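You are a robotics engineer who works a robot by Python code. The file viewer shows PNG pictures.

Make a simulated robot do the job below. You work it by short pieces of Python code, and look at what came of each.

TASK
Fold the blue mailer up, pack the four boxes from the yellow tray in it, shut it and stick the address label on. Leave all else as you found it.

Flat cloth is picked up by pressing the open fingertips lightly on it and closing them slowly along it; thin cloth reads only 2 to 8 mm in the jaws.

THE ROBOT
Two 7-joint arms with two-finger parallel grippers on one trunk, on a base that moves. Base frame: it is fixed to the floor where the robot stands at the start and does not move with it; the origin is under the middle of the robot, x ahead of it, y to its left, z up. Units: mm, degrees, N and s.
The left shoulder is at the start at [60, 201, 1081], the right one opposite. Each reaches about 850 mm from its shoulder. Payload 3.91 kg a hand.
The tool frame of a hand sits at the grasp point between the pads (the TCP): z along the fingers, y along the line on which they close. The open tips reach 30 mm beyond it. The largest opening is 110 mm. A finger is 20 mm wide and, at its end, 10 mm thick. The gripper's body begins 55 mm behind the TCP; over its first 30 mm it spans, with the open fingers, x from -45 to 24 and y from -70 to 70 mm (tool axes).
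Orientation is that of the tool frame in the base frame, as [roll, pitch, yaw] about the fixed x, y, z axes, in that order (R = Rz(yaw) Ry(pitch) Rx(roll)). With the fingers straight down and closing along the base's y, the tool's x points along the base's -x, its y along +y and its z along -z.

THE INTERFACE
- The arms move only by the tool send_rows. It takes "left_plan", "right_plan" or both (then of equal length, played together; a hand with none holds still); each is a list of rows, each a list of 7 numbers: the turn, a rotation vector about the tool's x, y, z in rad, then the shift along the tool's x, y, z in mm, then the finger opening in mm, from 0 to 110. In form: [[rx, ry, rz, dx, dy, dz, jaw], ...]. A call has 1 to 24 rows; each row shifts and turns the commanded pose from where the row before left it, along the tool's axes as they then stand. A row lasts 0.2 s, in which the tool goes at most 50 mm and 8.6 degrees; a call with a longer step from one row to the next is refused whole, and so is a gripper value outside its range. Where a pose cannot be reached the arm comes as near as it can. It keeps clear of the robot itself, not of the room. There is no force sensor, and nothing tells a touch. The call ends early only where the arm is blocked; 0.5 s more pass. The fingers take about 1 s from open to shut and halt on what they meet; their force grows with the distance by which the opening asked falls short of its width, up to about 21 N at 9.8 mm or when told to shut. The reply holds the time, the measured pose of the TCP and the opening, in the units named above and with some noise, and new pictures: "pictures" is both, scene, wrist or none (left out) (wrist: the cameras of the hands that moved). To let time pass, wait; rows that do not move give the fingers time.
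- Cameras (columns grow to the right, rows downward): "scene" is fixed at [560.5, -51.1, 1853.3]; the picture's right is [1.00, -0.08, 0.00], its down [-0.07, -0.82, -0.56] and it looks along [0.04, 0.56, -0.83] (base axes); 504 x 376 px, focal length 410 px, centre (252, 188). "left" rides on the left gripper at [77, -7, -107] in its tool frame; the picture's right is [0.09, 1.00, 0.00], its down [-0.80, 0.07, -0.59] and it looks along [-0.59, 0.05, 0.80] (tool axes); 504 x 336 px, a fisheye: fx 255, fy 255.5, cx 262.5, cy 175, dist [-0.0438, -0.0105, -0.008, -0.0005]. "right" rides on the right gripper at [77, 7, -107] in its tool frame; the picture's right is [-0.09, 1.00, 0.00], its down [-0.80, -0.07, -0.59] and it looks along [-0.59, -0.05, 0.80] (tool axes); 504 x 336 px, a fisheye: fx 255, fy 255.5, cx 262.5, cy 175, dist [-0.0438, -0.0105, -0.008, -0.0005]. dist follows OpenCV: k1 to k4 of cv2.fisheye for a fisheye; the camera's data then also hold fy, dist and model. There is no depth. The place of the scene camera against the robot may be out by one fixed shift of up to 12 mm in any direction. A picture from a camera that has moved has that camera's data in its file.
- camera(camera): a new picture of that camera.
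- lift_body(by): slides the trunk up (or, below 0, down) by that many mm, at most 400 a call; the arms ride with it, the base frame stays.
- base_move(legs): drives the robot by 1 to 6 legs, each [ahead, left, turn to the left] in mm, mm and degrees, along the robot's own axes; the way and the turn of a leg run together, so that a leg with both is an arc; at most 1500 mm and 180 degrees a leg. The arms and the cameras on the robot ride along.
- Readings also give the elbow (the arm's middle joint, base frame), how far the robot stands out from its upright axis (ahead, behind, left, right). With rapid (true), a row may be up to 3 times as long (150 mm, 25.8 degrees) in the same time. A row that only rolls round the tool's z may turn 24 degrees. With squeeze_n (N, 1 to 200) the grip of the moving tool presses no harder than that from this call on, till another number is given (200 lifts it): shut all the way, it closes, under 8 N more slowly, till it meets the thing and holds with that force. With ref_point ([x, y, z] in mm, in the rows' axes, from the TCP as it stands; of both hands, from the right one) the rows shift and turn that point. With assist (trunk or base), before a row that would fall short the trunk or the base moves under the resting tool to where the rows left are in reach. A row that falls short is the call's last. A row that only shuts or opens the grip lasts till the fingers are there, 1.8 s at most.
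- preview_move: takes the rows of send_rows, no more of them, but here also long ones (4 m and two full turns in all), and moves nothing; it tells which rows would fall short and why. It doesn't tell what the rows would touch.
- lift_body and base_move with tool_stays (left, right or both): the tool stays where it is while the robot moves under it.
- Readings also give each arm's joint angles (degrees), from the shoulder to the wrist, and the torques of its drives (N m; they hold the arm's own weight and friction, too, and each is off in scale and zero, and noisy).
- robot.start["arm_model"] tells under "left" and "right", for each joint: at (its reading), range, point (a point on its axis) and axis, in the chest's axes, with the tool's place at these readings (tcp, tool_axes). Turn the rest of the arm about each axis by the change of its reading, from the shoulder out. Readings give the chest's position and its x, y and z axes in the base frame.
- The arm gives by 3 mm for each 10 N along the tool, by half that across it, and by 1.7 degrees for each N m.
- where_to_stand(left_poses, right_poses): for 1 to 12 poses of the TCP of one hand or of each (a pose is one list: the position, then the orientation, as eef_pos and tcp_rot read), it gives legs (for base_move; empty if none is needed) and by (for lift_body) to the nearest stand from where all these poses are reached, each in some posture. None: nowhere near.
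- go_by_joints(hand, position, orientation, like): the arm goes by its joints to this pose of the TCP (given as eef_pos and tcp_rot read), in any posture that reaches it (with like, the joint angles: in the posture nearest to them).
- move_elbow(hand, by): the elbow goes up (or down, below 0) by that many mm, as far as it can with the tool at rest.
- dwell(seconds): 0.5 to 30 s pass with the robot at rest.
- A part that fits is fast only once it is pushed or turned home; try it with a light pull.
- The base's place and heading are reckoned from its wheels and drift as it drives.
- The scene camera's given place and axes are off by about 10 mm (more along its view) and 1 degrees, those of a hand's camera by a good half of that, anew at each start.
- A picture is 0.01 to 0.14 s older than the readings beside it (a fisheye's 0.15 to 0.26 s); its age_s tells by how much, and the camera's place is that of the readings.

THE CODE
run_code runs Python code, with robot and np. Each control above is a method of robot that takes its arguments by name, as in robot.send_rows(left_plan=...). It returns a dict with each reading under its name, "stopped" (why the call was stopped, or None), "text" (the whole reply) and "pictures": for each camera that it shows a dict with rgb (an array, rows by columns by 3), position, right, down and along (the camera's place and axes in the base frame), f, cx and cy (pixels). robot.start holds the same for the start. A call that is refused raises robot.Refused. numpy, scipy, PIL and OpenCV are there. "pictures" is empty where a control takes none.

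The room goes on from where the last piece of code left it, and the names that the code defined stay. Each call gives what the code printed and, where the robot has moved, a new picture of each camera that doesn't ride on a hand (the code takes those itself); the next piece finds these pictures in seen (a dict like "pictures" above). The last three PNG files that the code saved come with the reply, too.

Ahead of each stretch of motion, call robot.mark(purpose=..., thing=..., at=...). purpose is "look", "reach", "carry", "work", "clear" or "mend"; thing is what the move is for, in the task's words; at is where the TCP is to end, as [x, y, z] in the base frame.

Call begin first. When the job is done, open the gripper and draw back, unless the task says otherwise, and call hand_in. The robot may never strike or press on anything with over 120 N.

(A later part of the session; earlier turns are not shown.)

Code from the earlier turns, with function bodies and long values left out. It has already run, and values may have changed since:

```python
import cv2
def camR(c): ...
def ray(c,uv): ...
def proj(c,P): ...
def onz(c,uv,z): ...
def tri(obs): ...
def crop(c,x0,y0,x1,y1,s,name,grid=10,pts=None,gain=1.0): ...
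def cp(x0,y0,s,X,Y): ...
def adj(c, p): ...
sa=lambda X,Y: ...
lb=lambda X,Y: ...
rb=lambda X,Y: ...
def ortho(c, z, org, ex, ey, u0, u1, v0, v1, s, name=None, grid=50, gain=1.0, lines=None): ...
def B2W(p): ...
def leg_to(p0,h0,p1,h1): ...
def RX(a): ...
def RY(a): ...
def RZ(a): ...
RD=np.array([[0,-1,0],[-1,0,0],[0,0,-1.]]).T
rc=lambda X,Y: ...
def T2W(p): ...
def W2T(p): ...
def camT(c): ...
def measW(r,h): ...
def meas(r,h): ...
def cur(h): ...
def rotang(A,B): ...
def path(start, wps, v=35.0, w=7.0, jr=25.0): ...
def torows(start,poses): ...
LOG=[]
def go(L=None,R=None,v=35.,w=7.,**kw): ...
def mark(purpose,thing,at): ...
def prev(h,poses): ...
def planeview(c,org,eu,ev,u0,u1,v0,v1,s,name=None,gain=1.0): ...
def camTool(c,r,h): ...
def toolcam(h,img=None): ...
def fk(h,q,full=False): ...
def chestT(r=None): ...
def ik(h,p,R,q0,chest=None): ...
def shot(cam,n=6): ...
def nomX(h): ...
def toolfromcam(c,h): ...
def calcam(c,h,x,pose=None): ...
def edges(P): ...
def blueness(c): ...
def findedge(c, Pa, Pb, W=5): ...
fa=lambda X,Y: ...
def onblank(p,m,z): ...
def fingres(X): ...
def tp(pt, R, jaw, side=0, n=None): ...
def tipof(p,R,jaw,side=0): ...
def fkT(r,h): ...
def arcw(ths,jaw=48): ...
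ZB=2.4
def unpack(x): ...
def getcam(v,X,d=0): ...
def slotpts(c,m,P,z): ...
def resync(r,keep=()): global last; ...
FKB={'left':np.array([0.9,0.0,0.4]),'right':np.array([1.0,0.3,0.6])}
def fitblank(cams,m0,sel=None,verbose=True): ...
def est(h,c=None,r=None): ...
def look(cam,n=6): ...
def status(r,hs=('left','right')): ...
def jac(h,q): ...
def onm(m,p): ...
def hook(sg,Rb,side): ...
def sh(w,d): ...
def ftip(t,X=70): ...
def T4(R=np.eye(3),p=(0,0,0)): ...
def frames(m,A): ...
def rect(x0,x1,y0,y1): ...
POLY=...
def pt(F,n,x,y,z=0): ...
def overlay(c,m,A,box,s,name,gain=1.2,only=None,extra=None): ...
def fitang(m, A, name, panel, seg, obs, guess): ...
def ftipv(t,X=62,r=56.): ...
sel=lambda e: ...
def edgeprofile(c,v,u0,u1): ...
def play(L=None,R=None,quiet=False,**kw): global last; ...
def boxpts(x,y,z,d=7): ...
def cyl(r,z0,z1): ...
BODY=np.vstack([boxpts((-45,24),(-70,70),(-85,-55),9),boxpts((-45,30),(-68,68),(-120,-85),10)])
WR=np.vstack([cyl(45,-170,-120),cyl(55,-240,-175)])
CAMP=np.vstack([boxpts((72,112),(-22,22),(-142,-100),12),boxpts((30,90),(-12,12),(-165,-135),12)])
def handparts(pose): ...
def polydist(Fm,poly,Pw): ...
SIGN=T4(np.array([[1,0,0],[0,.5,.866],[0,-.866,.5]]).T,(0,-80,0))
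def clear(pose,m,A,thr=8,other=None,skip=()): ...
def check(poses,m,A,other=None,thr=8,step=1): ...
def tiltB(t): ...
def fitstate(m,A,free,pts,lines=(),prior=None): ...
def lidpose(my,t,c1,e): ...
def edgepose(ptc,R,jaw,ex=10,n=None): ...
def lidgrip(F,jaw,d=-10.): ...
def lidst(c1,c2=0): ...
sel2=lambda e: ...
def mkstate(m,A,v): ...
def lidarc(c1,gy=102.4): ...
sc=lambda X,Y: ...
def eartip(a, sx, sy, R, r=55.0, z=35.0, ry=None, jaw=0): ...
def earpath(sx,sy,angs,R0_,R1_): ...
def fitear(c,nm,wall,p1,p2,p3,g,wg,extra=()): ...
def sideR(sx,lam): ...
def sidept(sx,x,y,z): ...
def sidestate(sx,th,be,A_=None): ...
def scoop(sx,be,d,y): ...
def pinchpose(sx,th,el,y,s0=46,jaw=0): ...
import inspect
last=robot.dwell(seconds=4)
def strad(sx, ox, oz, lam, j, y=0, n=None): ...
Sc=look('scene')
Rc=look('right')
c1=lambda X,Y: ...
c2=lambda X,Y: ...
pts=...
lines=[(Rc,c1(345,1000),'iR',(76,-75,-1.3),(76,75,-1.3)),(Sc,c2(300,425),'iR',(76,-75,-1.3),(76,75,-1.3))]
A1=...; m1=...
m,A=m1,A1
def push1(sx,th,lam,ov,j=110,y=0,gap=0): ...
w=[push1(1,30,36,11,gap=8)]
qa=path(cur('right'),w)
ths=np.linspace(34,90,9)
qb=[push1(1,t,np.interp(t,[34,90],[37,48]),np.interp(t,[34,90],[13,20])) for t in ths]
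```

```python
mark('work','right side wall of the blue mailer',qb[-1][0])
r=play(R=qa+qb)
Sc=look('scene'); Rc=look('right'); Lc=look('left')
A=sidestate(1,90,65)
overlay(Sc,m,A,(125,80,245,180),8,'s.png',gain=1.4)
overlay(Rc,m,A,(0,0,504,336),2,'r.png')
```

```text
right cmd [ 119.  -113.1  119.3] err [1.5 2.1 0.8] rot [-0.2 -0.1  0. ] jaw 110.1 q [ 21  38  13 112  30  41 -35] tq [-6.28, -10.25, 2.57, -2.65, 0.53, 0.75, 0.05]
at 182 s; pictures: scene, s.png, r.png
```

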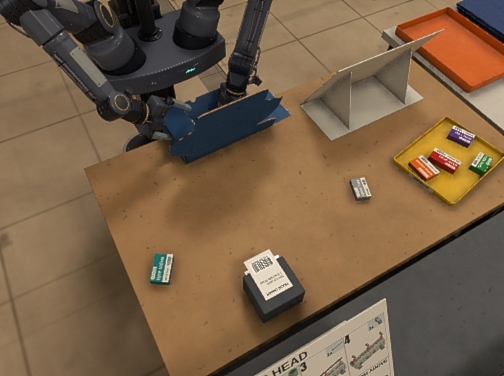

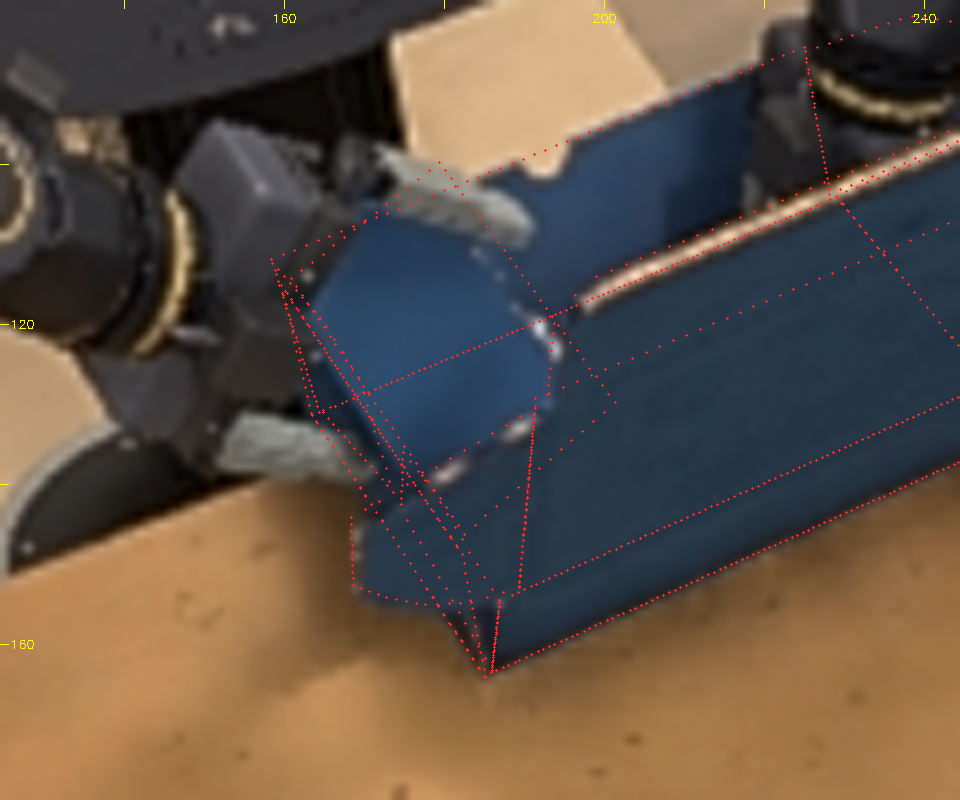

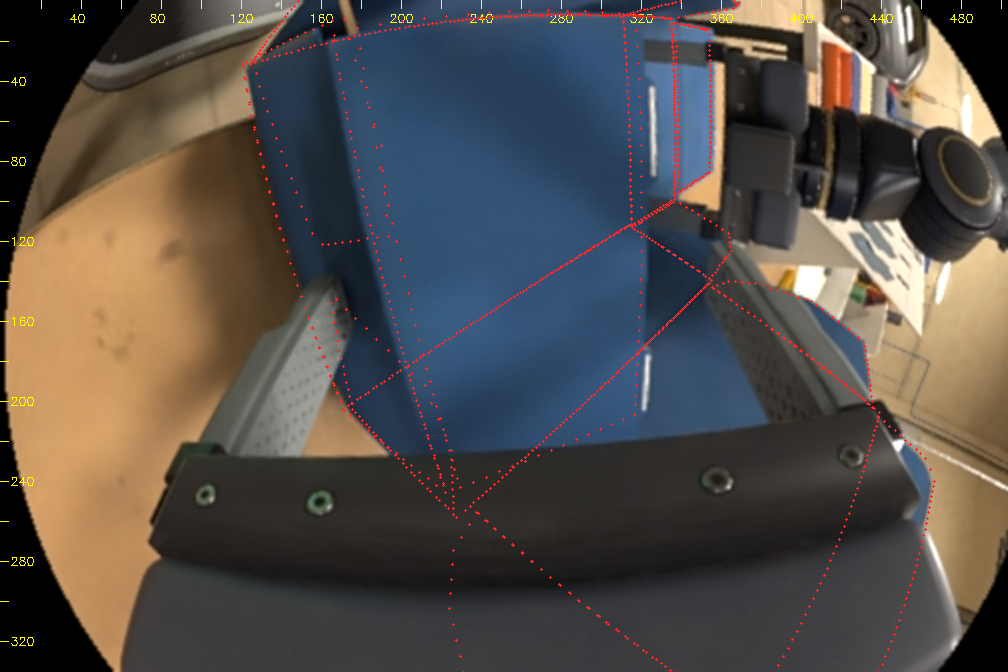

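```python
c1=lambda X,Y:cp(0,0,2,X,Y); c2=lambda X,Y:cp(125,80,8,X,Y)
pts=[(Rc,c1(654,132),'iR',(79.5,-42.7,-2.6)),(Rc,c1(647,380),'iR',(79.5,42.7,-2.6)),(Sc,c2(547,336),'iR',(79.5,42.7,-2.6))]
lines=[(Rc,c1(646,260),'iR',(76,-75,-2.6),(76,75,-2.6)),(Sc,c2(500,275),'iR',(76,-75,-2.6),(76,75,-2.6)),
       (Rc,c1(335,100),'sR',(3,-75,-2.6),(3,75,-2.6)),(Rc,c1(410,400),'sR',(3,-75,-2.6),(3,75,-2.6)),(Sc,c2(350,380),'sR',(3,-75,-2.6),(3,75,-2.6))]
m1,A1=fitstate(m,A,dict(oR=88,iR=62),pts[2:],lines)
m1,A1=fitstate(m,A,dict(oR=88,iR=62,mx=m[0]),pts[2:],lines,prior=dict(mx=2))
F=frames(m1,A1)
pm,Rm=est('right')
for s in(-1,1):
    t=pm+Rm@np.array([0,s*55,30]); print(s,(np.linalg.inv(F['base'])@np.r_[t,1])[:3]+[0,0,ZB],(np.linalg.inv(F['iR'])@np.r_[t,1])[:3])
overlay(Sc,m1,A1,(125,80,245,180),8,'s.png',gain=1.4)
overlay(Rc,m1,A1,(0,0,504,336),2,'r.png')
```

```text
{'oR': 86.9, 'iR': 61.1} rms 1.6 max 3.7
{'oR': 86.9, 'iR': 61.1, 'mx': 3.4} rms 1.52 max 3.7
-1 [131.8   1.8  59.2] [-15.9   1.8  19.3]
1 [ 58.    2.1 140.8] [ 89.9   2.1 -10.7]
at 182 s; pictures: s.png, r.png
```

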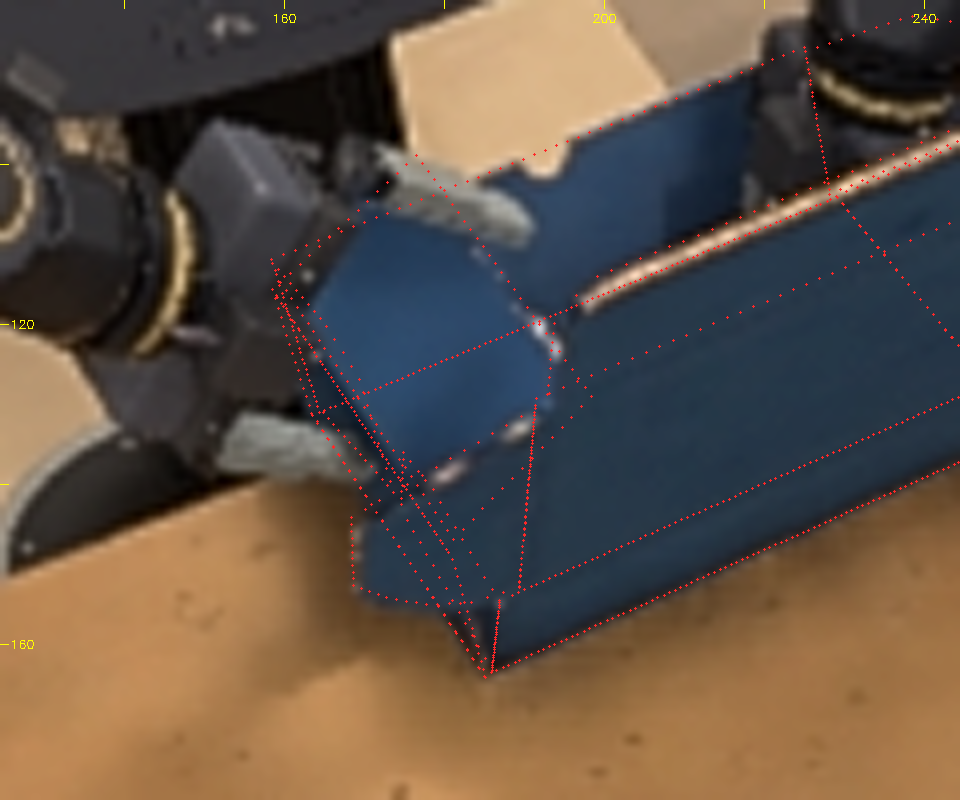

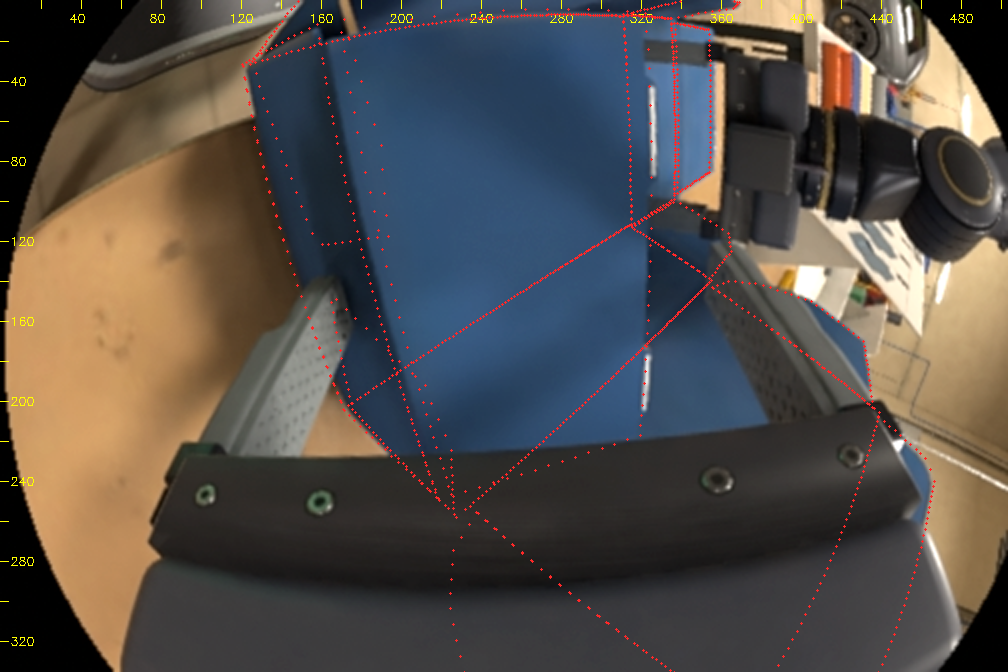

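```python
def roll(sx,el,r_=60,ox=129.6,y=0,oz=None):
    F=frames(np.zeros(3),sidestate(1,90,el-90)); I=pt(F,'iR',r_,0,-2.6)[[0,2]]
    oz=np.interp(el,[148,180,210,240,270],[61,55,42,29,20]) if oz is None else oz
    d=I-np.array([ox,oz]); j=np.linalg.norm(d); lam=np.degrees(np.arctan2(d[1],-d[0]))
    return strad(sx,ox,oz,lam,j,y),lam,j
for el in range(150,271,15): print(el,np.round(roll(1,el)[1:],1))
qa=path(cur('right'),[strad(1,129.6,62,50,100,n=1),strad(1,129.6,62,50,82,n=2),strad(1,129.6,62,49,80,n=1)])
els=np.linspace(155,215,9)
qb=[roll(1,e)[0] for e in els]
check(qb,m,[dict(sidestate(1,90,e-90),front=85,back=83) for e in els],other=[cur('left')],thr=7)
prev('right',qa+qb)
```

```text
150 [44.8 79. ]
165 [34.7 77. ]
180 [24.6 73.4]
195 [17.6 69.1]
210 [11.  62.1]
225 [ 5.2 52.6]
240 [ 0.6 40.6]
255 [-5.4 26.7]
270 [-8.1 11.3]
0 ['f+-iR 0', 'f--eFR 5', 'f--eBR 2', 'f--oR 0']
1 ['f+-iR 0', 'f--eFR 5', 'f--eBR 2', 'f--oR 0']
2 ['f+-iR 0', 'f--eFR 5', 'f--eBR 2', 'f--oR 0']
3 ['f+-iR 0', 'f--eFR 5', 'f--eBR 2', 'f--oR 0']
4 ['f+-iR 0', 'f--eFR 5', 'f--eBR 2', 'f--oR 0']
5 ['f+-iR 0', 'f--eFR 5', 'f--eBR 2', 'f--oR 0']
6 ['f+-iR 0', 'f--eFR 5', 'f--eBR 2', 'f--oR 0']
7 ['f+-iR 0', 'f--eFR 5', 'f--eBR 2', 'f--oR 0']
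8 ['f+-iR 0', 'f--eFR 5', 'f--eBR 2', 'f--oR 0']
right preview: every row is in reach
at 182 s; pictures: scene
```

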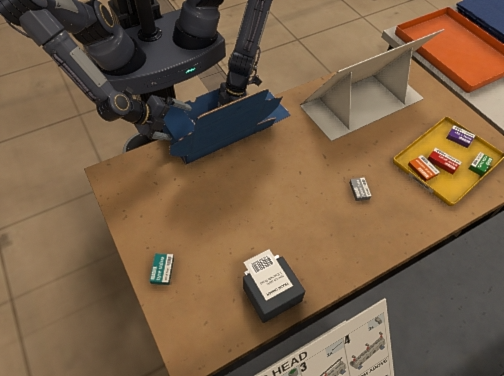

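```python
mark('work','right inner wall of the blue mailer',qb[-1][0])
r=play(R=qa+qb)
Sc=look('scene'); Rc=look('right'); Lc=look('left')
A=dict(sidestate(1,90,125),front=85,back=83)
overlay(Sc,m,A,(125,60,305,190),6,'s.png',gain=1.4)
overlay(Rc,m,A,(0,0,504,336),2,'r.png')
overlay(Lc,m,A,(0,0,504,336),2,'l.png')
```

```text
>> ['stopped in row 12 (right hand): the arm was blocked; the commanded pose is now the measured one']
STOPPED stopped in row 12 (right hand): the arm was blocked; the commanded pose is now the measured one ['right']
right cmd [ 108.4 -113.5   74.1] err [-0.1  5.2 37.9] rot [-0.3 14.6  0.2] jaw 71.6 q [ -8  35  -5 113  13  33  -8] tq [-6.37, -8.04, 1.76, -2.65, 0.27, 0.25, -0.01]
Traceback (most recent call last):
  File "code80", line 3, in <module>
    r=play(R=qa+qb)
  File "code40", line 21, in play
    raise RuntimeError('stopped')
RuntimeError: stopped
at 184 s; pictures: scene
```

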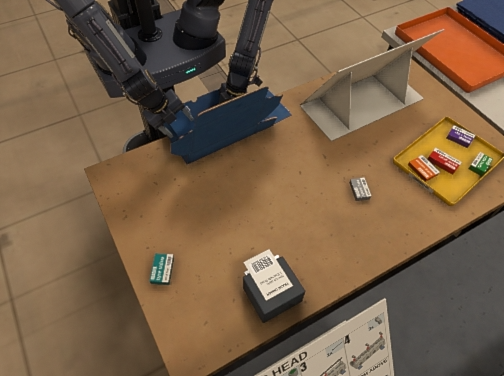

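```python
print(last['text'])
Sc=look('scene'); Rc=look('right'); Lc=look('left')
A=dict(sidestate(1,90,90),front=85,back=83)
crop(Sc,125,60,305,190,6,'s.png',gain=1.4)
crop(Rc,0,0,504,336,2,'r.png',gain=1.3)
crop(Lc,0,0,504,336,2,'l.png',gain=1.2)
F=frames(m,A); pm,Rm=est('right')
for s in(-1,1):
    t=pm+Rm@np.array([0,s*last['right_gripper_width']/2,30]); print(s,(np.linalg.inv(F['base'])@np.r_[t,1])[:3]+[0,0,ZB])
```

```text
time: 184.3
left_eef_pos: [586.3, 945.2, 835.0]
left_tcp_rot: [-180.0, 15.3, 25.5]
left_gripper_width: 90.2
left_joint angles: [5.6, 48.4, 14.8, 113.7, -40.8, 24.7, -48.0]
left_joint torques: [-5.24, -12.02, 2.7, -1.38, -0.02, -0.22, -0.03]
left_elbow: [737.1, 1124.6, 1284.1]
right_eef_pos: [422.6, 853.4, 912.8]
right_tcp_rot: [156.3, 0.2, 117.4]
right_gripper_width: 71.6
right_joint angles: [-8.4, 35.3, -5.4, 112.7, 12.7, 32.7, -8.2]
right_joint torques: [-6.37, -8.04, 1.76, -2.65, 0.27, 0.25, -0.01]
right_elbow: [196.8, 926.1, 1348.8]
right joints allow a turn about the tool's z of: [220.0, -230.0]
trunk travel left (down, up): [-527.0, 63.0]
robot x, y, heading: [330.3, 1276.3, -64.0]
stands out: [470.0, 287.0, 373.0, 331.0]
chest position: [328.2, 1271.9, 1081.4]
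chest axes: [[0.4385, -0.8987, -0.0019], [0.8987, 0.4385, 0.0001], [0.0007, -0.0017, 1.0]]
stopped in row 12 (right hand): the arm was blocked; the commanded pose is now the measured one
-1 [125.9   5.5  70.1]
1 [60.3  5.2 98.8]
at 184 s; pictures: s.png, r.png, l.png
```

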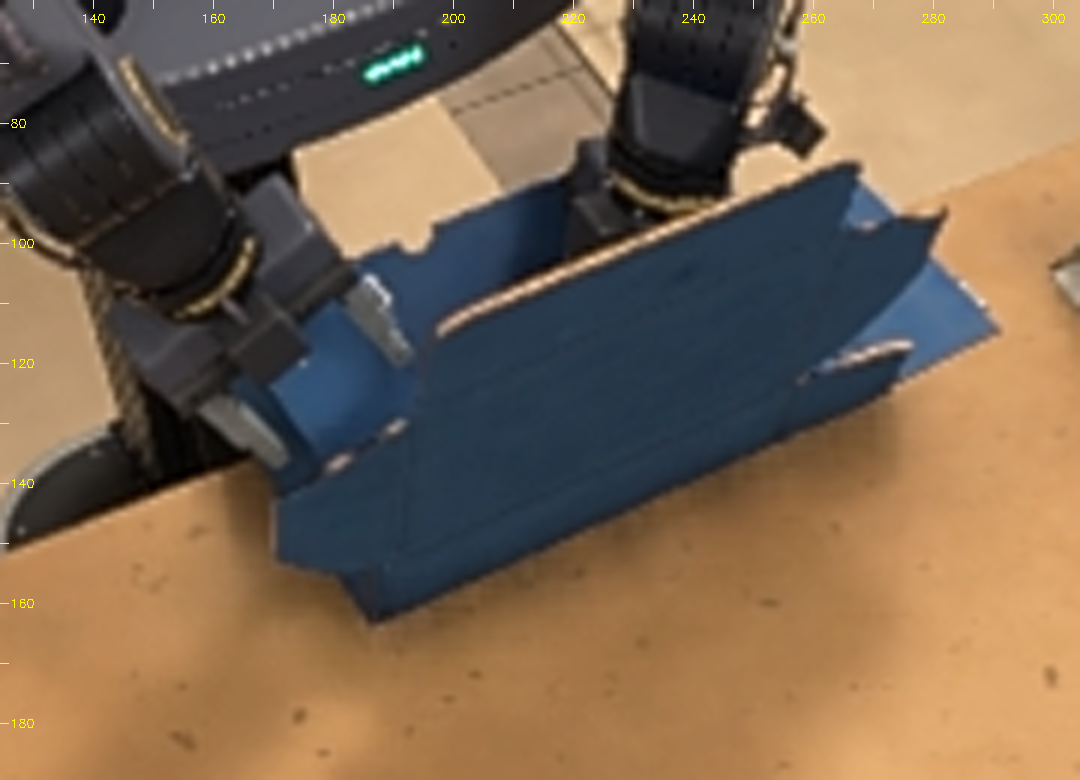

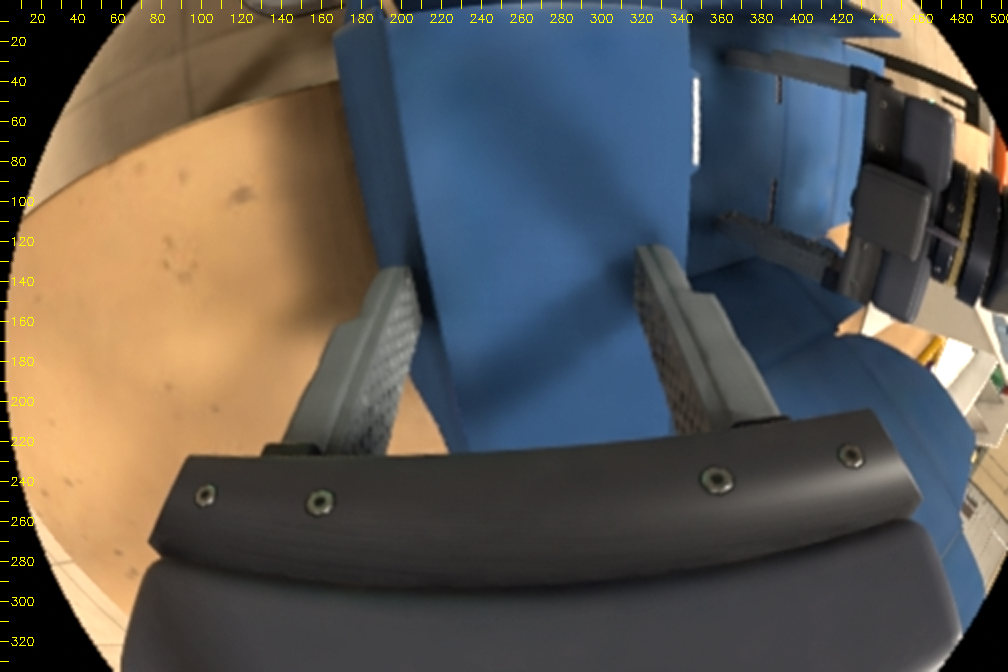

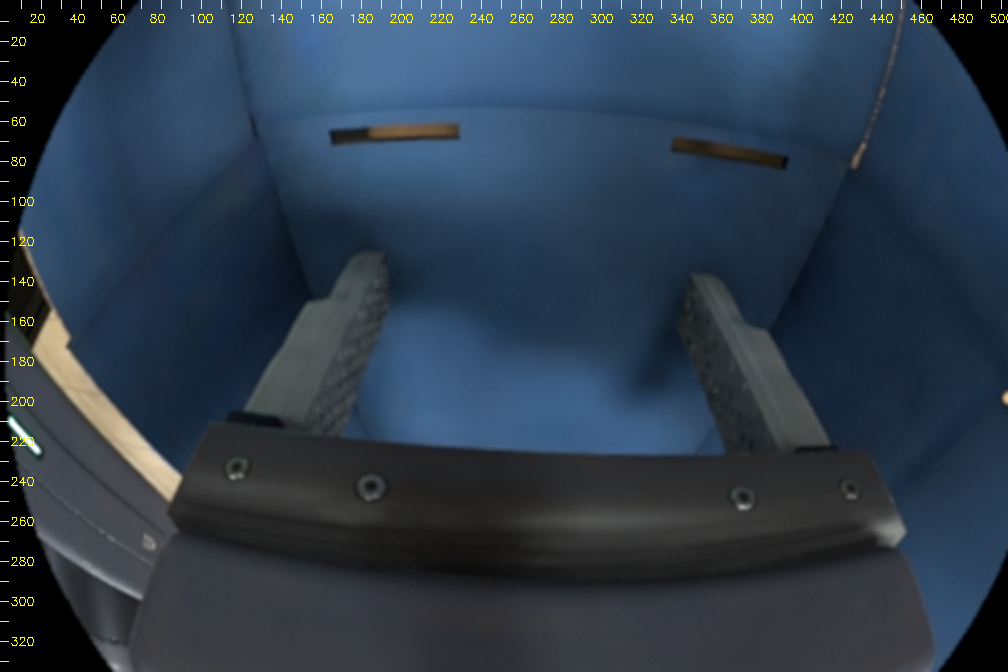

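```python
A=sidestate(1,92,74)
overlay(Sc,m,A,(150,70,300,180),7,'s.png',gain=1.4)
overlay(Rc,m,A,(130,0,504,240),3,'r.png',gain=1.3)
overlay(Lc,m,A,(0,0,504,240),2,'l.png')
status(last)
```

```text
left cmd [ -78.1 -127.4   26.6] err [-0.3  5.2  7.1] rot [ 0.  -0.2  0.4] jaw 90.2 q [  6  48  15 114 -41  25 -48] tq [-5.24, -12.02, 2.7, -1.38, -0.02, -0.22, -0.03]
right cmd [ 108.4 -108.3  112. ] err [-0.  0. -0.] rot [ 0. -0.  0.] jaw 71.6 q [ -8  35  -5 113  13  33  -8] tq [-6.37, -8.04, 1.76, -2.65, 0.27, 0.25, -0.01]
at 184 s; pictures: s.png, r.png, l.png
```

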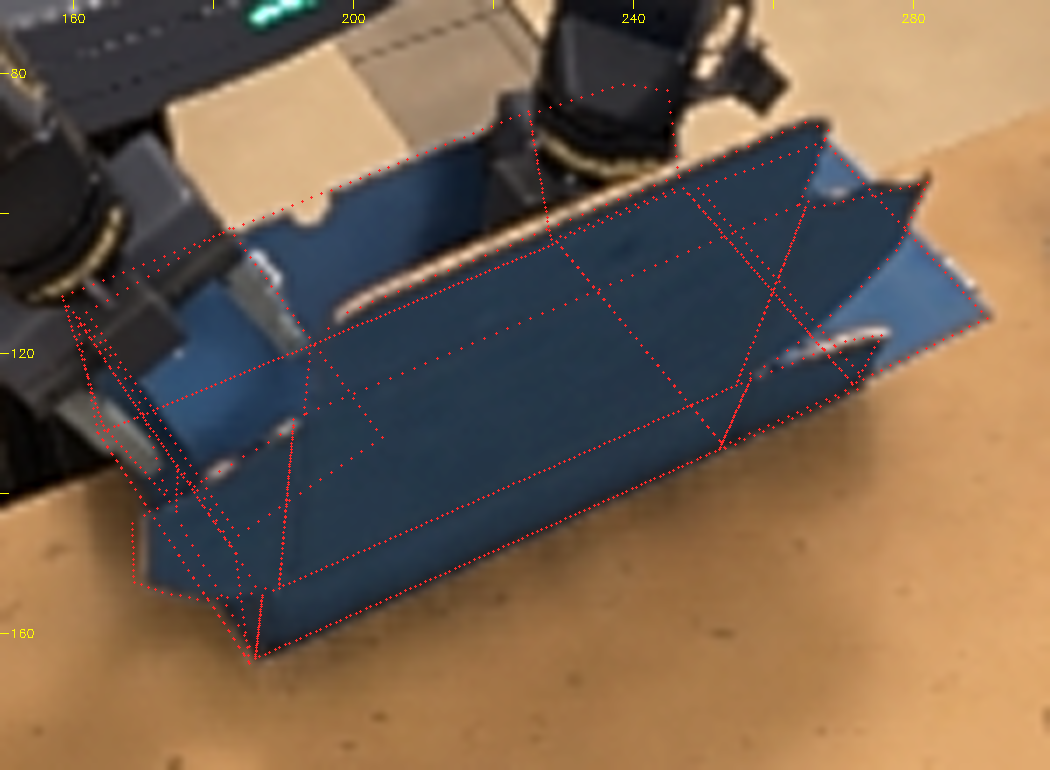

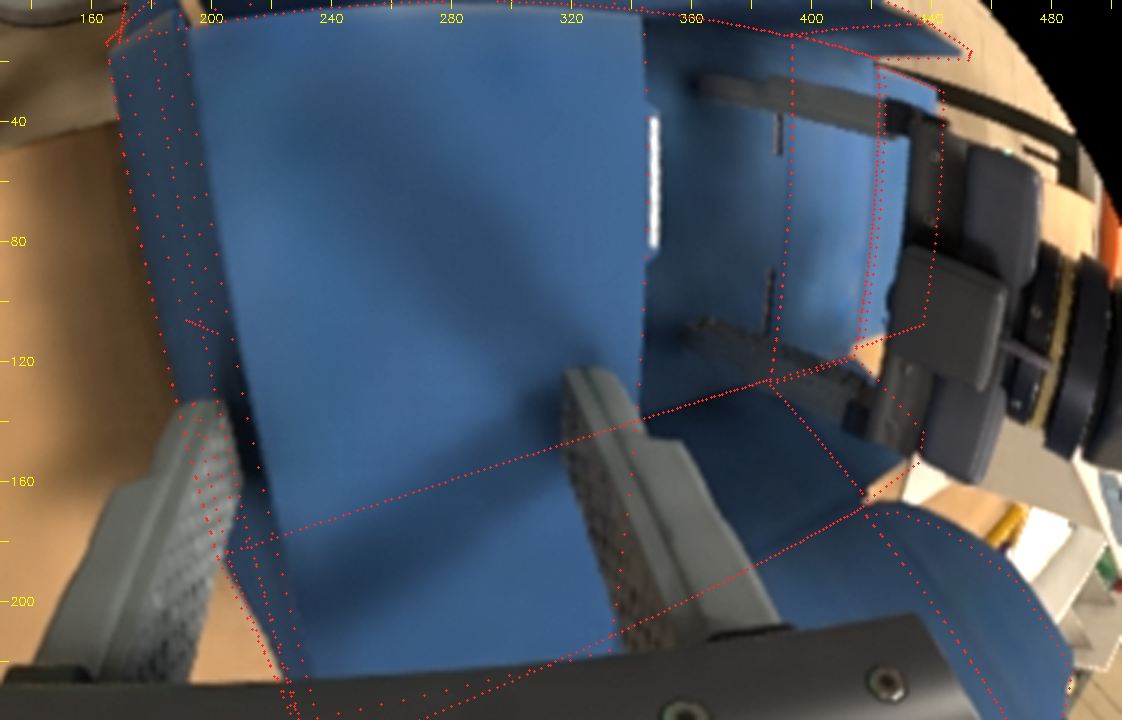

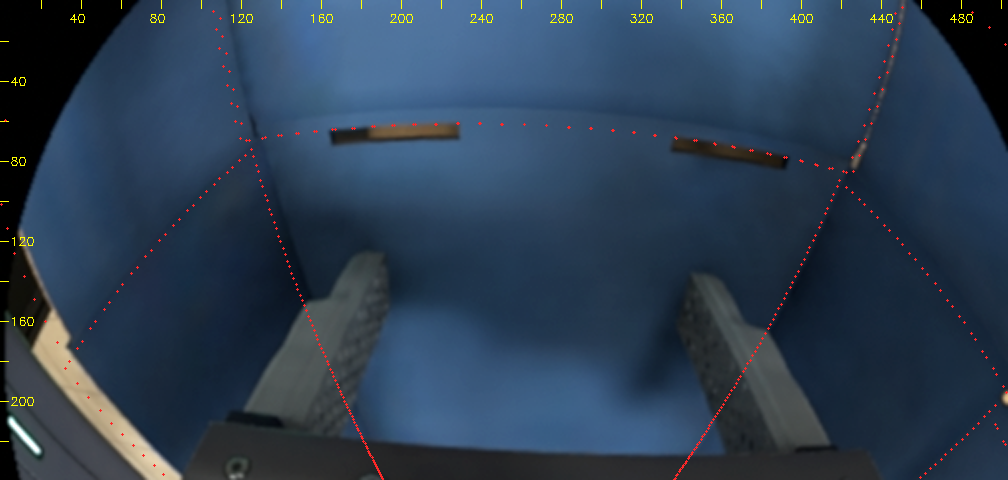

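```python
for r_ in LOG[-7:]+[last]:
    print(r_['time'],r_['robot x, y, heading'],r_['chest position'],np.round(r_['chest axes'],4)[2],W2T(np.array(r_['left_eef_pos'])),fkT(r_,'left')[0]-FKB['left'],r_['left_joint torques'][:4])
cl=lambda X,Y:cp(0,0,2,X,Y); cs=lambda X,Y:cp(150,70,7,X,Y); cr=lambda X,Y:cp(130,0,3,X,Y)
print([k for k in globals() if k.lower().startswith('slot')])
```

```text
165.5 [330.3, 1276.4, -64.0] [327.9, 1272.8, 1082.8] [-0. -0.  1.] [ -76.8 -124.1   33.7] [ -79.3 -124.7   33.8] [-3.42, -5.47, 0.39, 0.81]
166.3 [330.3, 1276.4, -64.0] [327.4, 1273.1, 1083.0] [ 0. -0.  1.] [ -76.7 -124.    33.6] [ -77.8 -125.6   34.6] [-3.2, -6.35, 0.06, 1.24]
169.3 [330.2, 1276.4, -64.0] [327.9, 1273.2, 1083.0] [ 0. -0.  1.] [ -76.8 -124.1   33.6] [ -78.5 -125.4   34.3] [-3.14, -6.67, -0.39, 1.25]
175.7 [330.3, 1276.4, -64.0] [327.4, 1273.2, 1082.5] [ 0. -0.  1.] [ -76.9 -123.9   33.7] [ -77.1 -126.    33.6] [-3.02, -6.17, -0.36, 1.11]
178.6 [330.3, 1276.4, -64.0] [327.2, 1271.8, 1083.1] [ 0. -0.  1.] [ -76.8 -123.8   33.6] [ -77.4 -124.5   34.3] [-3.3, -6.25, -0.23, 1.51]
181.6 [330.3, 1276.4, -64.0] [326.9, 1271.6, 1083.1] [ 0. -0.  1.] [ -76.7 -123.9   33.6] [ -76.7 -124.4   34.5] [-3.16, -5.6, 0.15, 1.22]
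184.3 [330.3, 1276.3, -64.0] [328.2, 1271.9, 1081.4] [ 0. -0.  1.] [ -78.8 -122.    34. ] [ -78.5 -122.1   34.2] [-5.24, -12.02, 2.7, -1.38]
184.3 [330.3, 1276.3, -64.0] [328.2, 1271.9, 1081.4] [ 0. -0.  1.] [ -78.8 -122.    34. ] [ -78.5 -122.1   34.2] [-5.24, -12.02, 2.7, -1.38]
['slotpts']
at 184 s; pictures: none, as the robot has not moved
```

```python
resync(last); print(cur('left')[0],cur('right')[0])
pts=[(Lc,cl(331,137),'base',(-121.2,-58)),(Lc,cl(459,130),'base',(-121.2,-27.5)),(Lc,cl(672,144),'base',(-121.2,27.5)),(Lc,cl(788,162),'base',(-121.2,58)),
 (Lc,cl(70,343),'front',(124.3,76.3)),(Sc,cs(930,175),'dL',(67.6,129)),(Sc,cs(143,515),'dR',(67.6,129)),(Sc,cs(146,585),'dR',(67.6,73)),(Sc,cs(992,317),'iL',(76,75)),(Sc,cs(258,660),'base',(127.5,81)),
 (Rc,cr(962,55),'eFL',(77,8)),(Rc,cr(108,45),'base',(127.5,-81))]
lines=[(Sc,cs(500,240),'tuck',(-98,69),(98,69)),(Sc,cs(700,162),'tuck',(-98,69),(98,69)),(Sc,cs(400,168),'front',(-124,76.3),(124,76.3)),
 (Rc,cr(644,300),'iR',(76,-75,-2.6),(76,75,-2.6)),(Rc,cr(215,200),'sR',(3,-75,-2.6),(3,75,-2.6)),(Rc,cr(300,670),'sR',(3,-75,-2.6),(3,75,-2.6))]
m1,A1=fitstate(m,A,dict(mx=m[0],my=m[1],ma=m[2],oR=92,iR=74,front=76,back=72),pts,lines)
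overlay(Sc,m1,A1,(150,70,300,180),7,'s.png',gain=1.4)
overlay(Rc,m1,A1,(130,0,504,240),3,'r.png',gain=1.3)
overlay(Lc,m1,A1,(0,0,504,240),2,'l.png')
```

```text
[ -78.5 -122.2   33.6] [ 108.3 -108.4  111.8]
{'mx': -0.8, 'my': -116.4, 'ma': 2.2, 'oR': 92.0, 'iR': 80.8, 'front': 77.7, 'back': 71.4} rms 6.13 max 38.8
at 184 s; pictures: s.png, r.png, l.png
```

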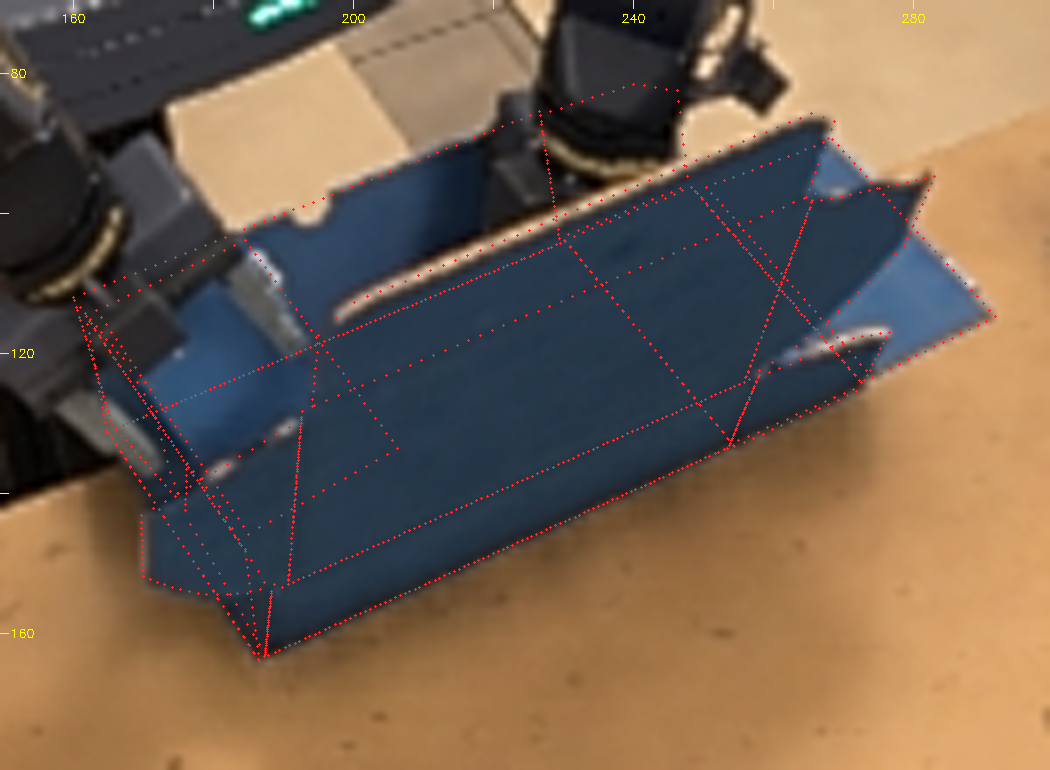

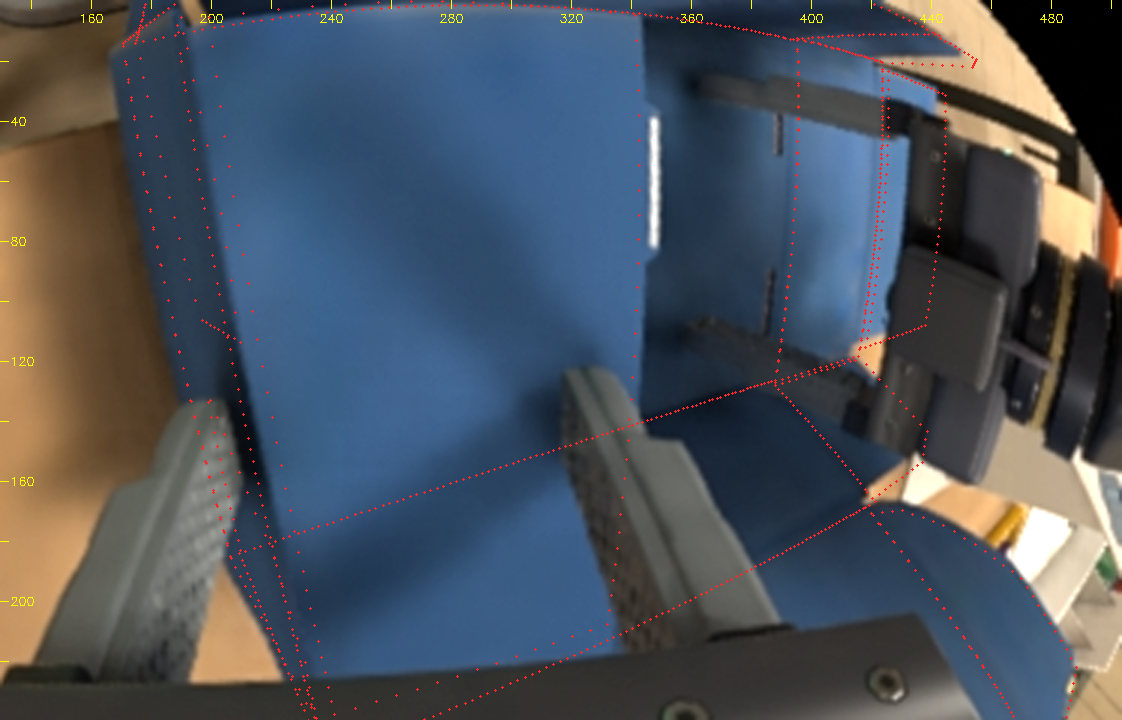

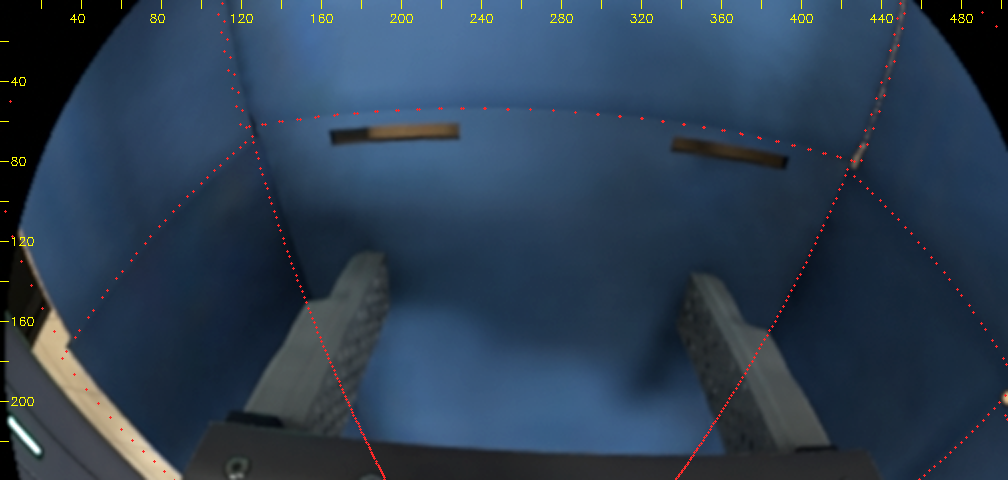

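```python
m=np.array([0.,-116.5,2.2]); A=dict(A1,back=72,front=77.5,iR=78); A0={k:v for k,v in A.items()}
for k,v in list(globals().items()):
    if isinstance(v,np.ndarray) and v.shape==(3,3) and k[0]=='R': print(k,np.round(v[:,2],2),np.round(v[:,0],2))
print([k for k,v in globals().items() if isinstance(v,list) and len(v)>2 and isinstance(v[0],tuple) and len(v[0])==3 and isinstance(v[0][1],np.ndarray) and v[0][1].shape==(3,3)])
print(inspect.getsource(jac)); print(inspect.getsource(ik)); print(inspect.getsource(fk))
```

```text
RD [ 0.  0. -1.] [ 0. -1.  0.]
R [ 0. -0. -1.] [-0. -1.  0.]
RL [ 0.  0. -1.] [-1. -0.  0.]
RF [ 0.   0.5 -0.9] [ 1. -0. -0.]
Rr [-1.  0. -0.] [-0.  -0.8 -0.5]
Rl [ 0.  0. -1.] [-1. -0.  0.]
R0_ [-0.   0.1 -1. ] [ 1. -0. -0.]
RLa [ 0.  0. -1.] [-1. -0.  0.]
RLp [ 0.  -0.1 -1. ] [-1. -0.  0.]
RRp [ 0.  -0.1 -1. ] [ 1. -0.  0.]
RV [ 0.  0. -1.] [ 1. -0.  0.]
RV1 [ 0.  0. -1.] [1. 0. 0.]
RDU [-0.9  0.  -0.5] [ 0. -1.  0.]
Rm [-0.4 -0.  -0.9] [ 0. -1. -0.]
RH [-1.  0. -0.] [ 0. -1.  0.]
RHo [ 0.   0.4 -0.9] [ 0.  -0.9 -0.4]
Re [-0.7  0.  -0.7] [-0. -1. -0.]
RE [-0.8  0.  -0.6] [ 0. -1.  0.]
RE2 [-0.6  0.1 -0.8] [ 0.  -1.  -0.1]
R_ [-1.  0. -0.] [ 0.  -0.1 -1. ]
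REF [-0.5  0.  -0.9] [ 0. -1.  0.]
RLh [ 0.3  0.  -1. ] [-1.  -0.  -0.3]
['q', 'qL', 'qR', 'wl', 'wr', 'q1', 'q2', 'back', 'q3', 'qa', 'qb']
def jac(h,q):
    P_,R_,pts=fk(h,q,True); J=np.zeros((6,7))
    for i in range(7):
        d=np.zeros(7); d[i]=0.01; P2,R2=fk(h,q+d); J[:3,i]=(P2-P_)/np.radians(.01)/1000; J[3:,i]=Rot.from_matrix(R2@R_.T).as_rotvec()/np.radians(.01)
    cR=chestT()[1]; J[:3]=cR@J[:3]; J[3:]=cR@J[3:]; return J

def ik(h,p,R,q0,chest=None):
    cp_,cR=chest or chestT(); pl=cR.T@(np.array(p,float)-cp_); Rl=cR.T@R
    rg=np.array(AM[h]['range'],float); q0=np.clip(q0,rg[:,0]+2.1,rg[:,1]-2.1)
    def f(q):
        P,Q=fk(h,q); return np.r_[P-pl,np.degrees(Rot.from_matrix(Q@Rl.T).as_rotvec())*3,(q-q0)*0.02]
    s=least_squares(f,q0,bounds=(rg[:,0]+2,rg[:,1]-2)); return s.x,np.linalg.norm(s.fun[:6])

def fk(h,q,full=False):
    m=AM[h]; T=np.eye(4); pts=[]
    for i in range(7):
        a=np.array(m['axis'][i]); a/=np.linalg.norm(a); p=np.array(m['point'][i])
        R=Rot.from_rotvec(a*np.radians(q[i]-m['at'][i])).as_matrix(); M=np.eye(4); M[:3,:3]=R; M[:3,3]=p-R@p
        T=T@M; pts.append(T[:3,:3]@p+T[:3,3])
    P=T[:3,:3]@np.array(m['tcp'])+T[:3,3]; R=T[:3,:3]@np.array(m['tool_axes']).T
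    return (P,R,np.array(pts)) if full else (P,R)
at 184 s; pictures: none, as the robot has not moved
```

```python
REL=RY(-50)@RD; REL2=RX(7)@RY(-34)@RD; REFL=RY(-30)@RD
Zm=RZ(m[2])
angs=np.r_[np.arange(0,150,12.5),154]
qe=earpath(-1,1,angs,REL,REL2)
s0_=eartip(-9,-1,1,REL)
w=[tp(onm(m,[-110,-5,32]),Zm@RY(-24)@RZ(-62)@RD,40),tp(onm(m,[-200,20,45]),Zm@RY(-42)@RZ(-15)@RD,0),tp(onm(m,[-226,80,45]),Zm@REL,0),tp(onm(m,[-218,118,42]),Zm@REL,0),s0_]
qa=path(cur('left'),w,v=40,w=8)
print(len(qa)); check(qa,m,A,other=[cur('right')],thr=8); print('--')
check(qe,m,[dict(A,eBL=a) for a in angs],other=[cur('right')],thr=8)
prev('left',qa+qe)
```

```text
17
0 ['f+-base 4', 'f--base 8']
11 ['body-SIGN 3']
12 ['body-SIGN 0', 'wrist-SIGN 22']
13 ['body-SIGN 0', 'wrist-SIGN 2']
14 ['body-SIGN 0', 'wrist-SIGN 0']
15 ['f+-eBL 8', 'f--eBL 4', 'body-SIGN 0', 'wrist-SIGN 0']
16 ['f+-eBL 1', 'f--eBL 0', 'body-SIGN 2', 'wrist-SIGN 0']
--
0 ['f+-eBL 0', 'f--eBL 0', 'body-SIGN 0', 'wrist-SIGN 0']
1 ['f+-eBL 0', 'f--eBL 0', 'body-SIGN 1', 'wrist-SIGN 0']
2 ['f+-eBL 0', 'f--eBL 0', 'body-SIGN 2', 'wrist-SIGN 10']
3 ['f+-eBL 0', 'f--eBL 0', 'body-SIGN 1', 'wrist-SIGN 20']
4 ['f+-eBL 2', 'f--eBL 0', 'body-SIGN 7']
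5 ['f+-eBL 4', 'f--eBL 0', 'body-SIGN 22']
6 ['f+-eBL 5', 'f--eBL 0']
7 ['f+-eBL 6', 'f--eBL 0']
8 ['f+-eBL 6', 'f--eBL 0']
9 ['f+-eBL 5', 'f--eBL 0']
10 ['f+-eBL 3', 'f--eBL 0']
11 ['f+-eBL 2', 'f--eBL 0']
12 ['f+-eBL 0', 'f--eBL 0']
left preview: every row is in reach
at 184 s; pictures: scene
```

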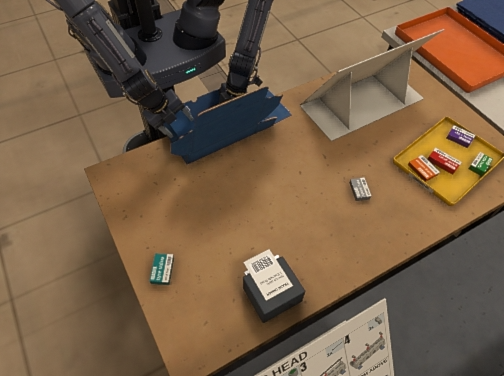

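```python
def clr(pose,m,A,names=None,parts=None):
    F=frames(m,A); hp=handparts(pose); o={}
    for nm,Pw in hp.items():
        if parts and nm not in parts: continue
        for n,poly in POLY.items():
            if names is None or n in names: o[nm,n]=polydist(F[n],poly,Pw).min()
        o[nm,'SIGN']=polydist(SIGN,rect(-762,-339,0,302),Pw).min()
    return o
print(BODY.min(0),BODY.max(0),WR.min(0),WR.max(0),CAMP.min(0),CAMP.max(0))
res=[]
for lx in(15,20,25,30,35,40):
  for ly in(-10,0,10,20):
    for ro in(0,-30,-60,-90,30):
        R_=RX(ly)@RY(-lx)@RZ(ro)@RD
        p=eartip(-6,-1,1,R_,r=62,z=42,ry=94)
        o=clr(p,m,A,names=('dL','lid','back','tuck'))
        a=min(v for k,v in o.items() if k[1]!='SIGN'); b=min(v for k,v in o.items() if k[1]=='SIGN')
        res.append((min(a,b*0.6),lx,ly,ro,round(a),round(b)))
for x in sorted(res,reverse=True)[:14]: print(x)
```

```text
[ -45.  -70. -120.] [ 30.  70. -55.] [ -54.6  -54.9 -240. ] [  55.    54.9 -120. ] [  30.  -22. -165.] [ 112.   22. -100.]
(np.float64(16.45525038341158), 30, 20, -30, 18, 27)
(np.float64(15.75498588391215), 30, 20, -60, 19, 26)
(np.float64(13.084783696366921), 25, 20, -30, 13, 38)
(np.float64(12.316651106097238), 25, 20, -60, 12, 38)
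(np.float64(12.250669187045181), 30, 10, -60, 12, 23)
(np.float64(10.558285363058857), 35, 10, -60, 20, 18)
(np.float64(10.219306779365956), 35, 20, -30, 22, 17)
(np.float64(9.17403699773012), 35, 20, -60, 26, 15)
(np.float64(8.266839977005288), 20, 20, -30, 8, 47)
(np.float64(6.92789742960263), 35, 20, 30, 7, 12)
(np.float64(6.902624761175078), 40, 10, -60, 26, 12)
(np.float64(6.329500510876754), 20, 20, -60, 6, 50)
(np.float64(5.75693799353296), 30, 20, 0, 6, 19)
(np.float64(5.3259185094257075), 35, 10, -30, 8, 9)
at 184 s; pictures: none, as the robot has not moved
```

```python
from matplotlib.path import Path as MP
```

```text
Traceback (most recent call last):
  File "code88", line 2, in <module>
    from matplotlib.path import Path as MP
ModuleNotFoundError: No module named 'matplotlib'
at 184 s; pictures: none, as the robot has not moved
```

```python
def inpoly(poly,P,mg=0.):
    c=np.array(poly,np.float32).reshape(-1,1,2); return np.array([cv2.pointPolygonTest(c,(float(a),float(b)),True)>=-mg for a,b in P])
def touch(name,A_,r_,h_,R_,jaw=0,gap=0,side=-1):
    # fingertip near (r_,h_) of panel, shifted along its normal until the fingers just touch the outer (side=-1) or inner face
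    F=frames(m,A_)[name]; p=tp((F@np.array([r_,h_,0,1.]))[:3],R_,jaw); hp=handparts(p); Pw=np.vstack([hp['f+'],hp['f-']])
    Q=(np.c_[Pw,np.ones(len(Pw))]@np.linalg.inv(F).T)[:,:3]; ok=inpoly(POLY[name],Q[:,:2],1.5)
    d=(-2.6-gap-Q[ok,2].max()) if side<0 else (gap-Q[ok,2].min())
    return (p[0]+F[:3,2]*d,p[1],jaw)
res=[]
for lx in(0,10,20,30):
  for ly in(20,30,40):
    for ro in(0,-30,-60,-90):
        R_=Zm@RX(ly)@RY(-lx)@RZ(ro)@RD
        p=touch('eBL',dict(A,eBL=0),52,50,R_,gap=8)
        o=clr(p,m,A,names=('dL','lid','back','tuck','eFL','front'))
        a=min(v for k,v in o.items() if k[1]!='SIGN'); b=min(v for k,v in o.items() if k[1]=='SIGN')
        res.append((round(min(a,b*0.5)),lx,ly,ro,round(a),round(b),np.round(p[0]+30*p[1][:,2]).tolist()))
for x in sorted(res,reverse=True)[:14]: print(x)
```

```text
(11, 30, 40, -30, 11, 22, [-182.0, 30.0, 31.0])
(7, 30, 20, -60, 7, 17, [-181.0, 8.0, 39.0])
(5, 30, 30, -30, 5, 23, [-182.0, 21.0, 34.0])
(3, 30, 30, -60, 12, 7, [-182.0, 19.0, 35.0])
(3, 20, 40, -60, 3, 22, [-182.0, 31.0, 31.0])
(2, 30, 40, 0, 2, 25, [-182.0, 26.0, 33.0])
(1, 30, 40, -60, 17, 1, [-182.0, 26.0, 33.0])
(0, 30, 40, -90, 1, 0, [-182.0, 31.0, 31.0])
(0, 30, 30, 0, 0, 24, [-181.0, 15.0, 36.0])
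(0, 30, 30, -90, 1, 0, [-182.0, 21.0, 34.0])
(0, 30, 20, 0, 0, 24, [-181.0, 9.0, 38.0])
(0, 30, 20, -30, 0, 23, [-181.0, 10.0, 38.0])
(0, 30, 20, -90, 0, 0, [-181.0, 9.0, 38.0])
(0, 20, 40, 0, 0, 47, [-182.0, 31.0, 31.0])
at 184 s; pictures: none, as the robot has not moved
```

```python
res=[]
for r_,h_ in((45,58),(60,52),(66,40),(68,25)):
 for lx in(0,15,25,33,45):
  for ly in(0,15,30,45,55):
    for ro in(0,-30,-60,-90,-135,180):
        R_=Zm@RX(ly)@RY(-lx)@RZ(ro)@RD
        p=touch('eBL',dict(A,eBL=0),r_,h_,R_,gap=6)
        o=clr(p,m,A,names=('dL','lid','back','eFL','front'))
        ka=min((k for k in o if k[1]!='SIGN'),key=o.get); kb=min((k for k in o if k[1]=='SIGN'),key=o.get)
        res.append((round(min(o[ka],o[kb]*0.5)),r_,h_,lx,ly,ro,ka,round(o[ka]),kb[0],round(o[kb]),np.round(p[0]+30*p[1][:,2]).tolist()))
for x in sorted(res,reverse=True)[:22]: print(x)
```

```text
(17, 60, 52, 25, 45, 180, ('body', 'dL'), 21, 'body', 34, [-190.0, 26.0, 35.0])
(16, 60, 52, 25, 55, 180, ('body', 'dL'), 20, 'body', 31, [-191.0, 42.0, 30.0])
(15, 60, 52, 25, 45, -30, ('body', 'dL'), 16, 'body', 29, [-190.0, 31.0, 33.0])
(15, 60, 52, 25, 30, 180, ('body', 'dL'), 15, 'body', 33, [-189.0, 11.0, 40.0])
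(15, 45, 58, 25, 45, 180, ('body', 'dL'), 15, 'body', 48, [-175.0, 29.0, 40.0])
(14, 60, 52, 25, 55, -30, ('body', 'dL'), 23, 'body', 27, [-190.0, 40.0, 30.0])
(14, 45, 58, 33, 55, 180, ('body', 'dL'), 24, 'body', 28, [-175.0, 38.0, 37.0])
(14, 45, 58, 33, 45, 180, ('body', 'dL'), 20, 'body', 29, [-175.0, 28.0, 41.0])
(14, 45, 58, 33, 30, 180, ('body', 'dL'), 14, 'body', 28, [-174.0, 13.0, 46.0])
(13, 68, 25, 15, 55, 180, ('body', 'dL'), 13, 'body', 40, [-199.0, 54.0, -3.0])
(13, 66, 40, 25, 55, 180, ('body', 'dL'), 30, 'body', 27, [-196.0, 33.0, 20.0])
(13, 66, 40, 25, 55, 0, ('body', 'dL'), 19, 'body', 26, [-196.0, 33.0, 20.0])
(13, 66, 40, 25, 15, -60, ('body', 'dL'), 14, 'body', 26, [-195.0, 1.0, 30.0])
(13, 45, 58, 33, 55, 0, ('body', 'dL'), 13, 'body', 27, [-175.0, 38.0, 37.0])
(12, 68, 25, 25, 55, 180, ('body', 'dL'), 37, 'body', 24, [-198.0, 28.0, 6.0])
(12, 68, 25, 25, 55, 0, ('body', 'dL'), 23, 'body', 23, [-198.0, 28.0, 6.0])
(12, 66, 40, 25, 45, 180, ('body', 'dL'), 18, 'body', 24, [-196.0, 31.0, 20.0])
(12, 66, 40, 25, 45, -30, ('body', 'dL'), 26, 'body', 24, [-196.0, 26.0, 22.0])
(12, 66, 40, 25, 30, 180, ('body', 'dL'), 12, 'body', 24, [-195.0, 14.0, 26.0])
(12, 60, 52, 25, 30, -60, ('body', 'dL'), 12, 'cam', 29, [-189.0, 9.0, 40.0])
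(12, 45, 58, 33, 45, -30, ('body', 'dL'), 14, 'body', 24, [-175.0, 31.0, 40.0])
(11, 68, 25, 25, 45, 180, ('body', 'dL'), 23, 'body', 21, [-198.0, 26.0, 6.0])
at 184 s; pictures: none, as the robot has not moved
```

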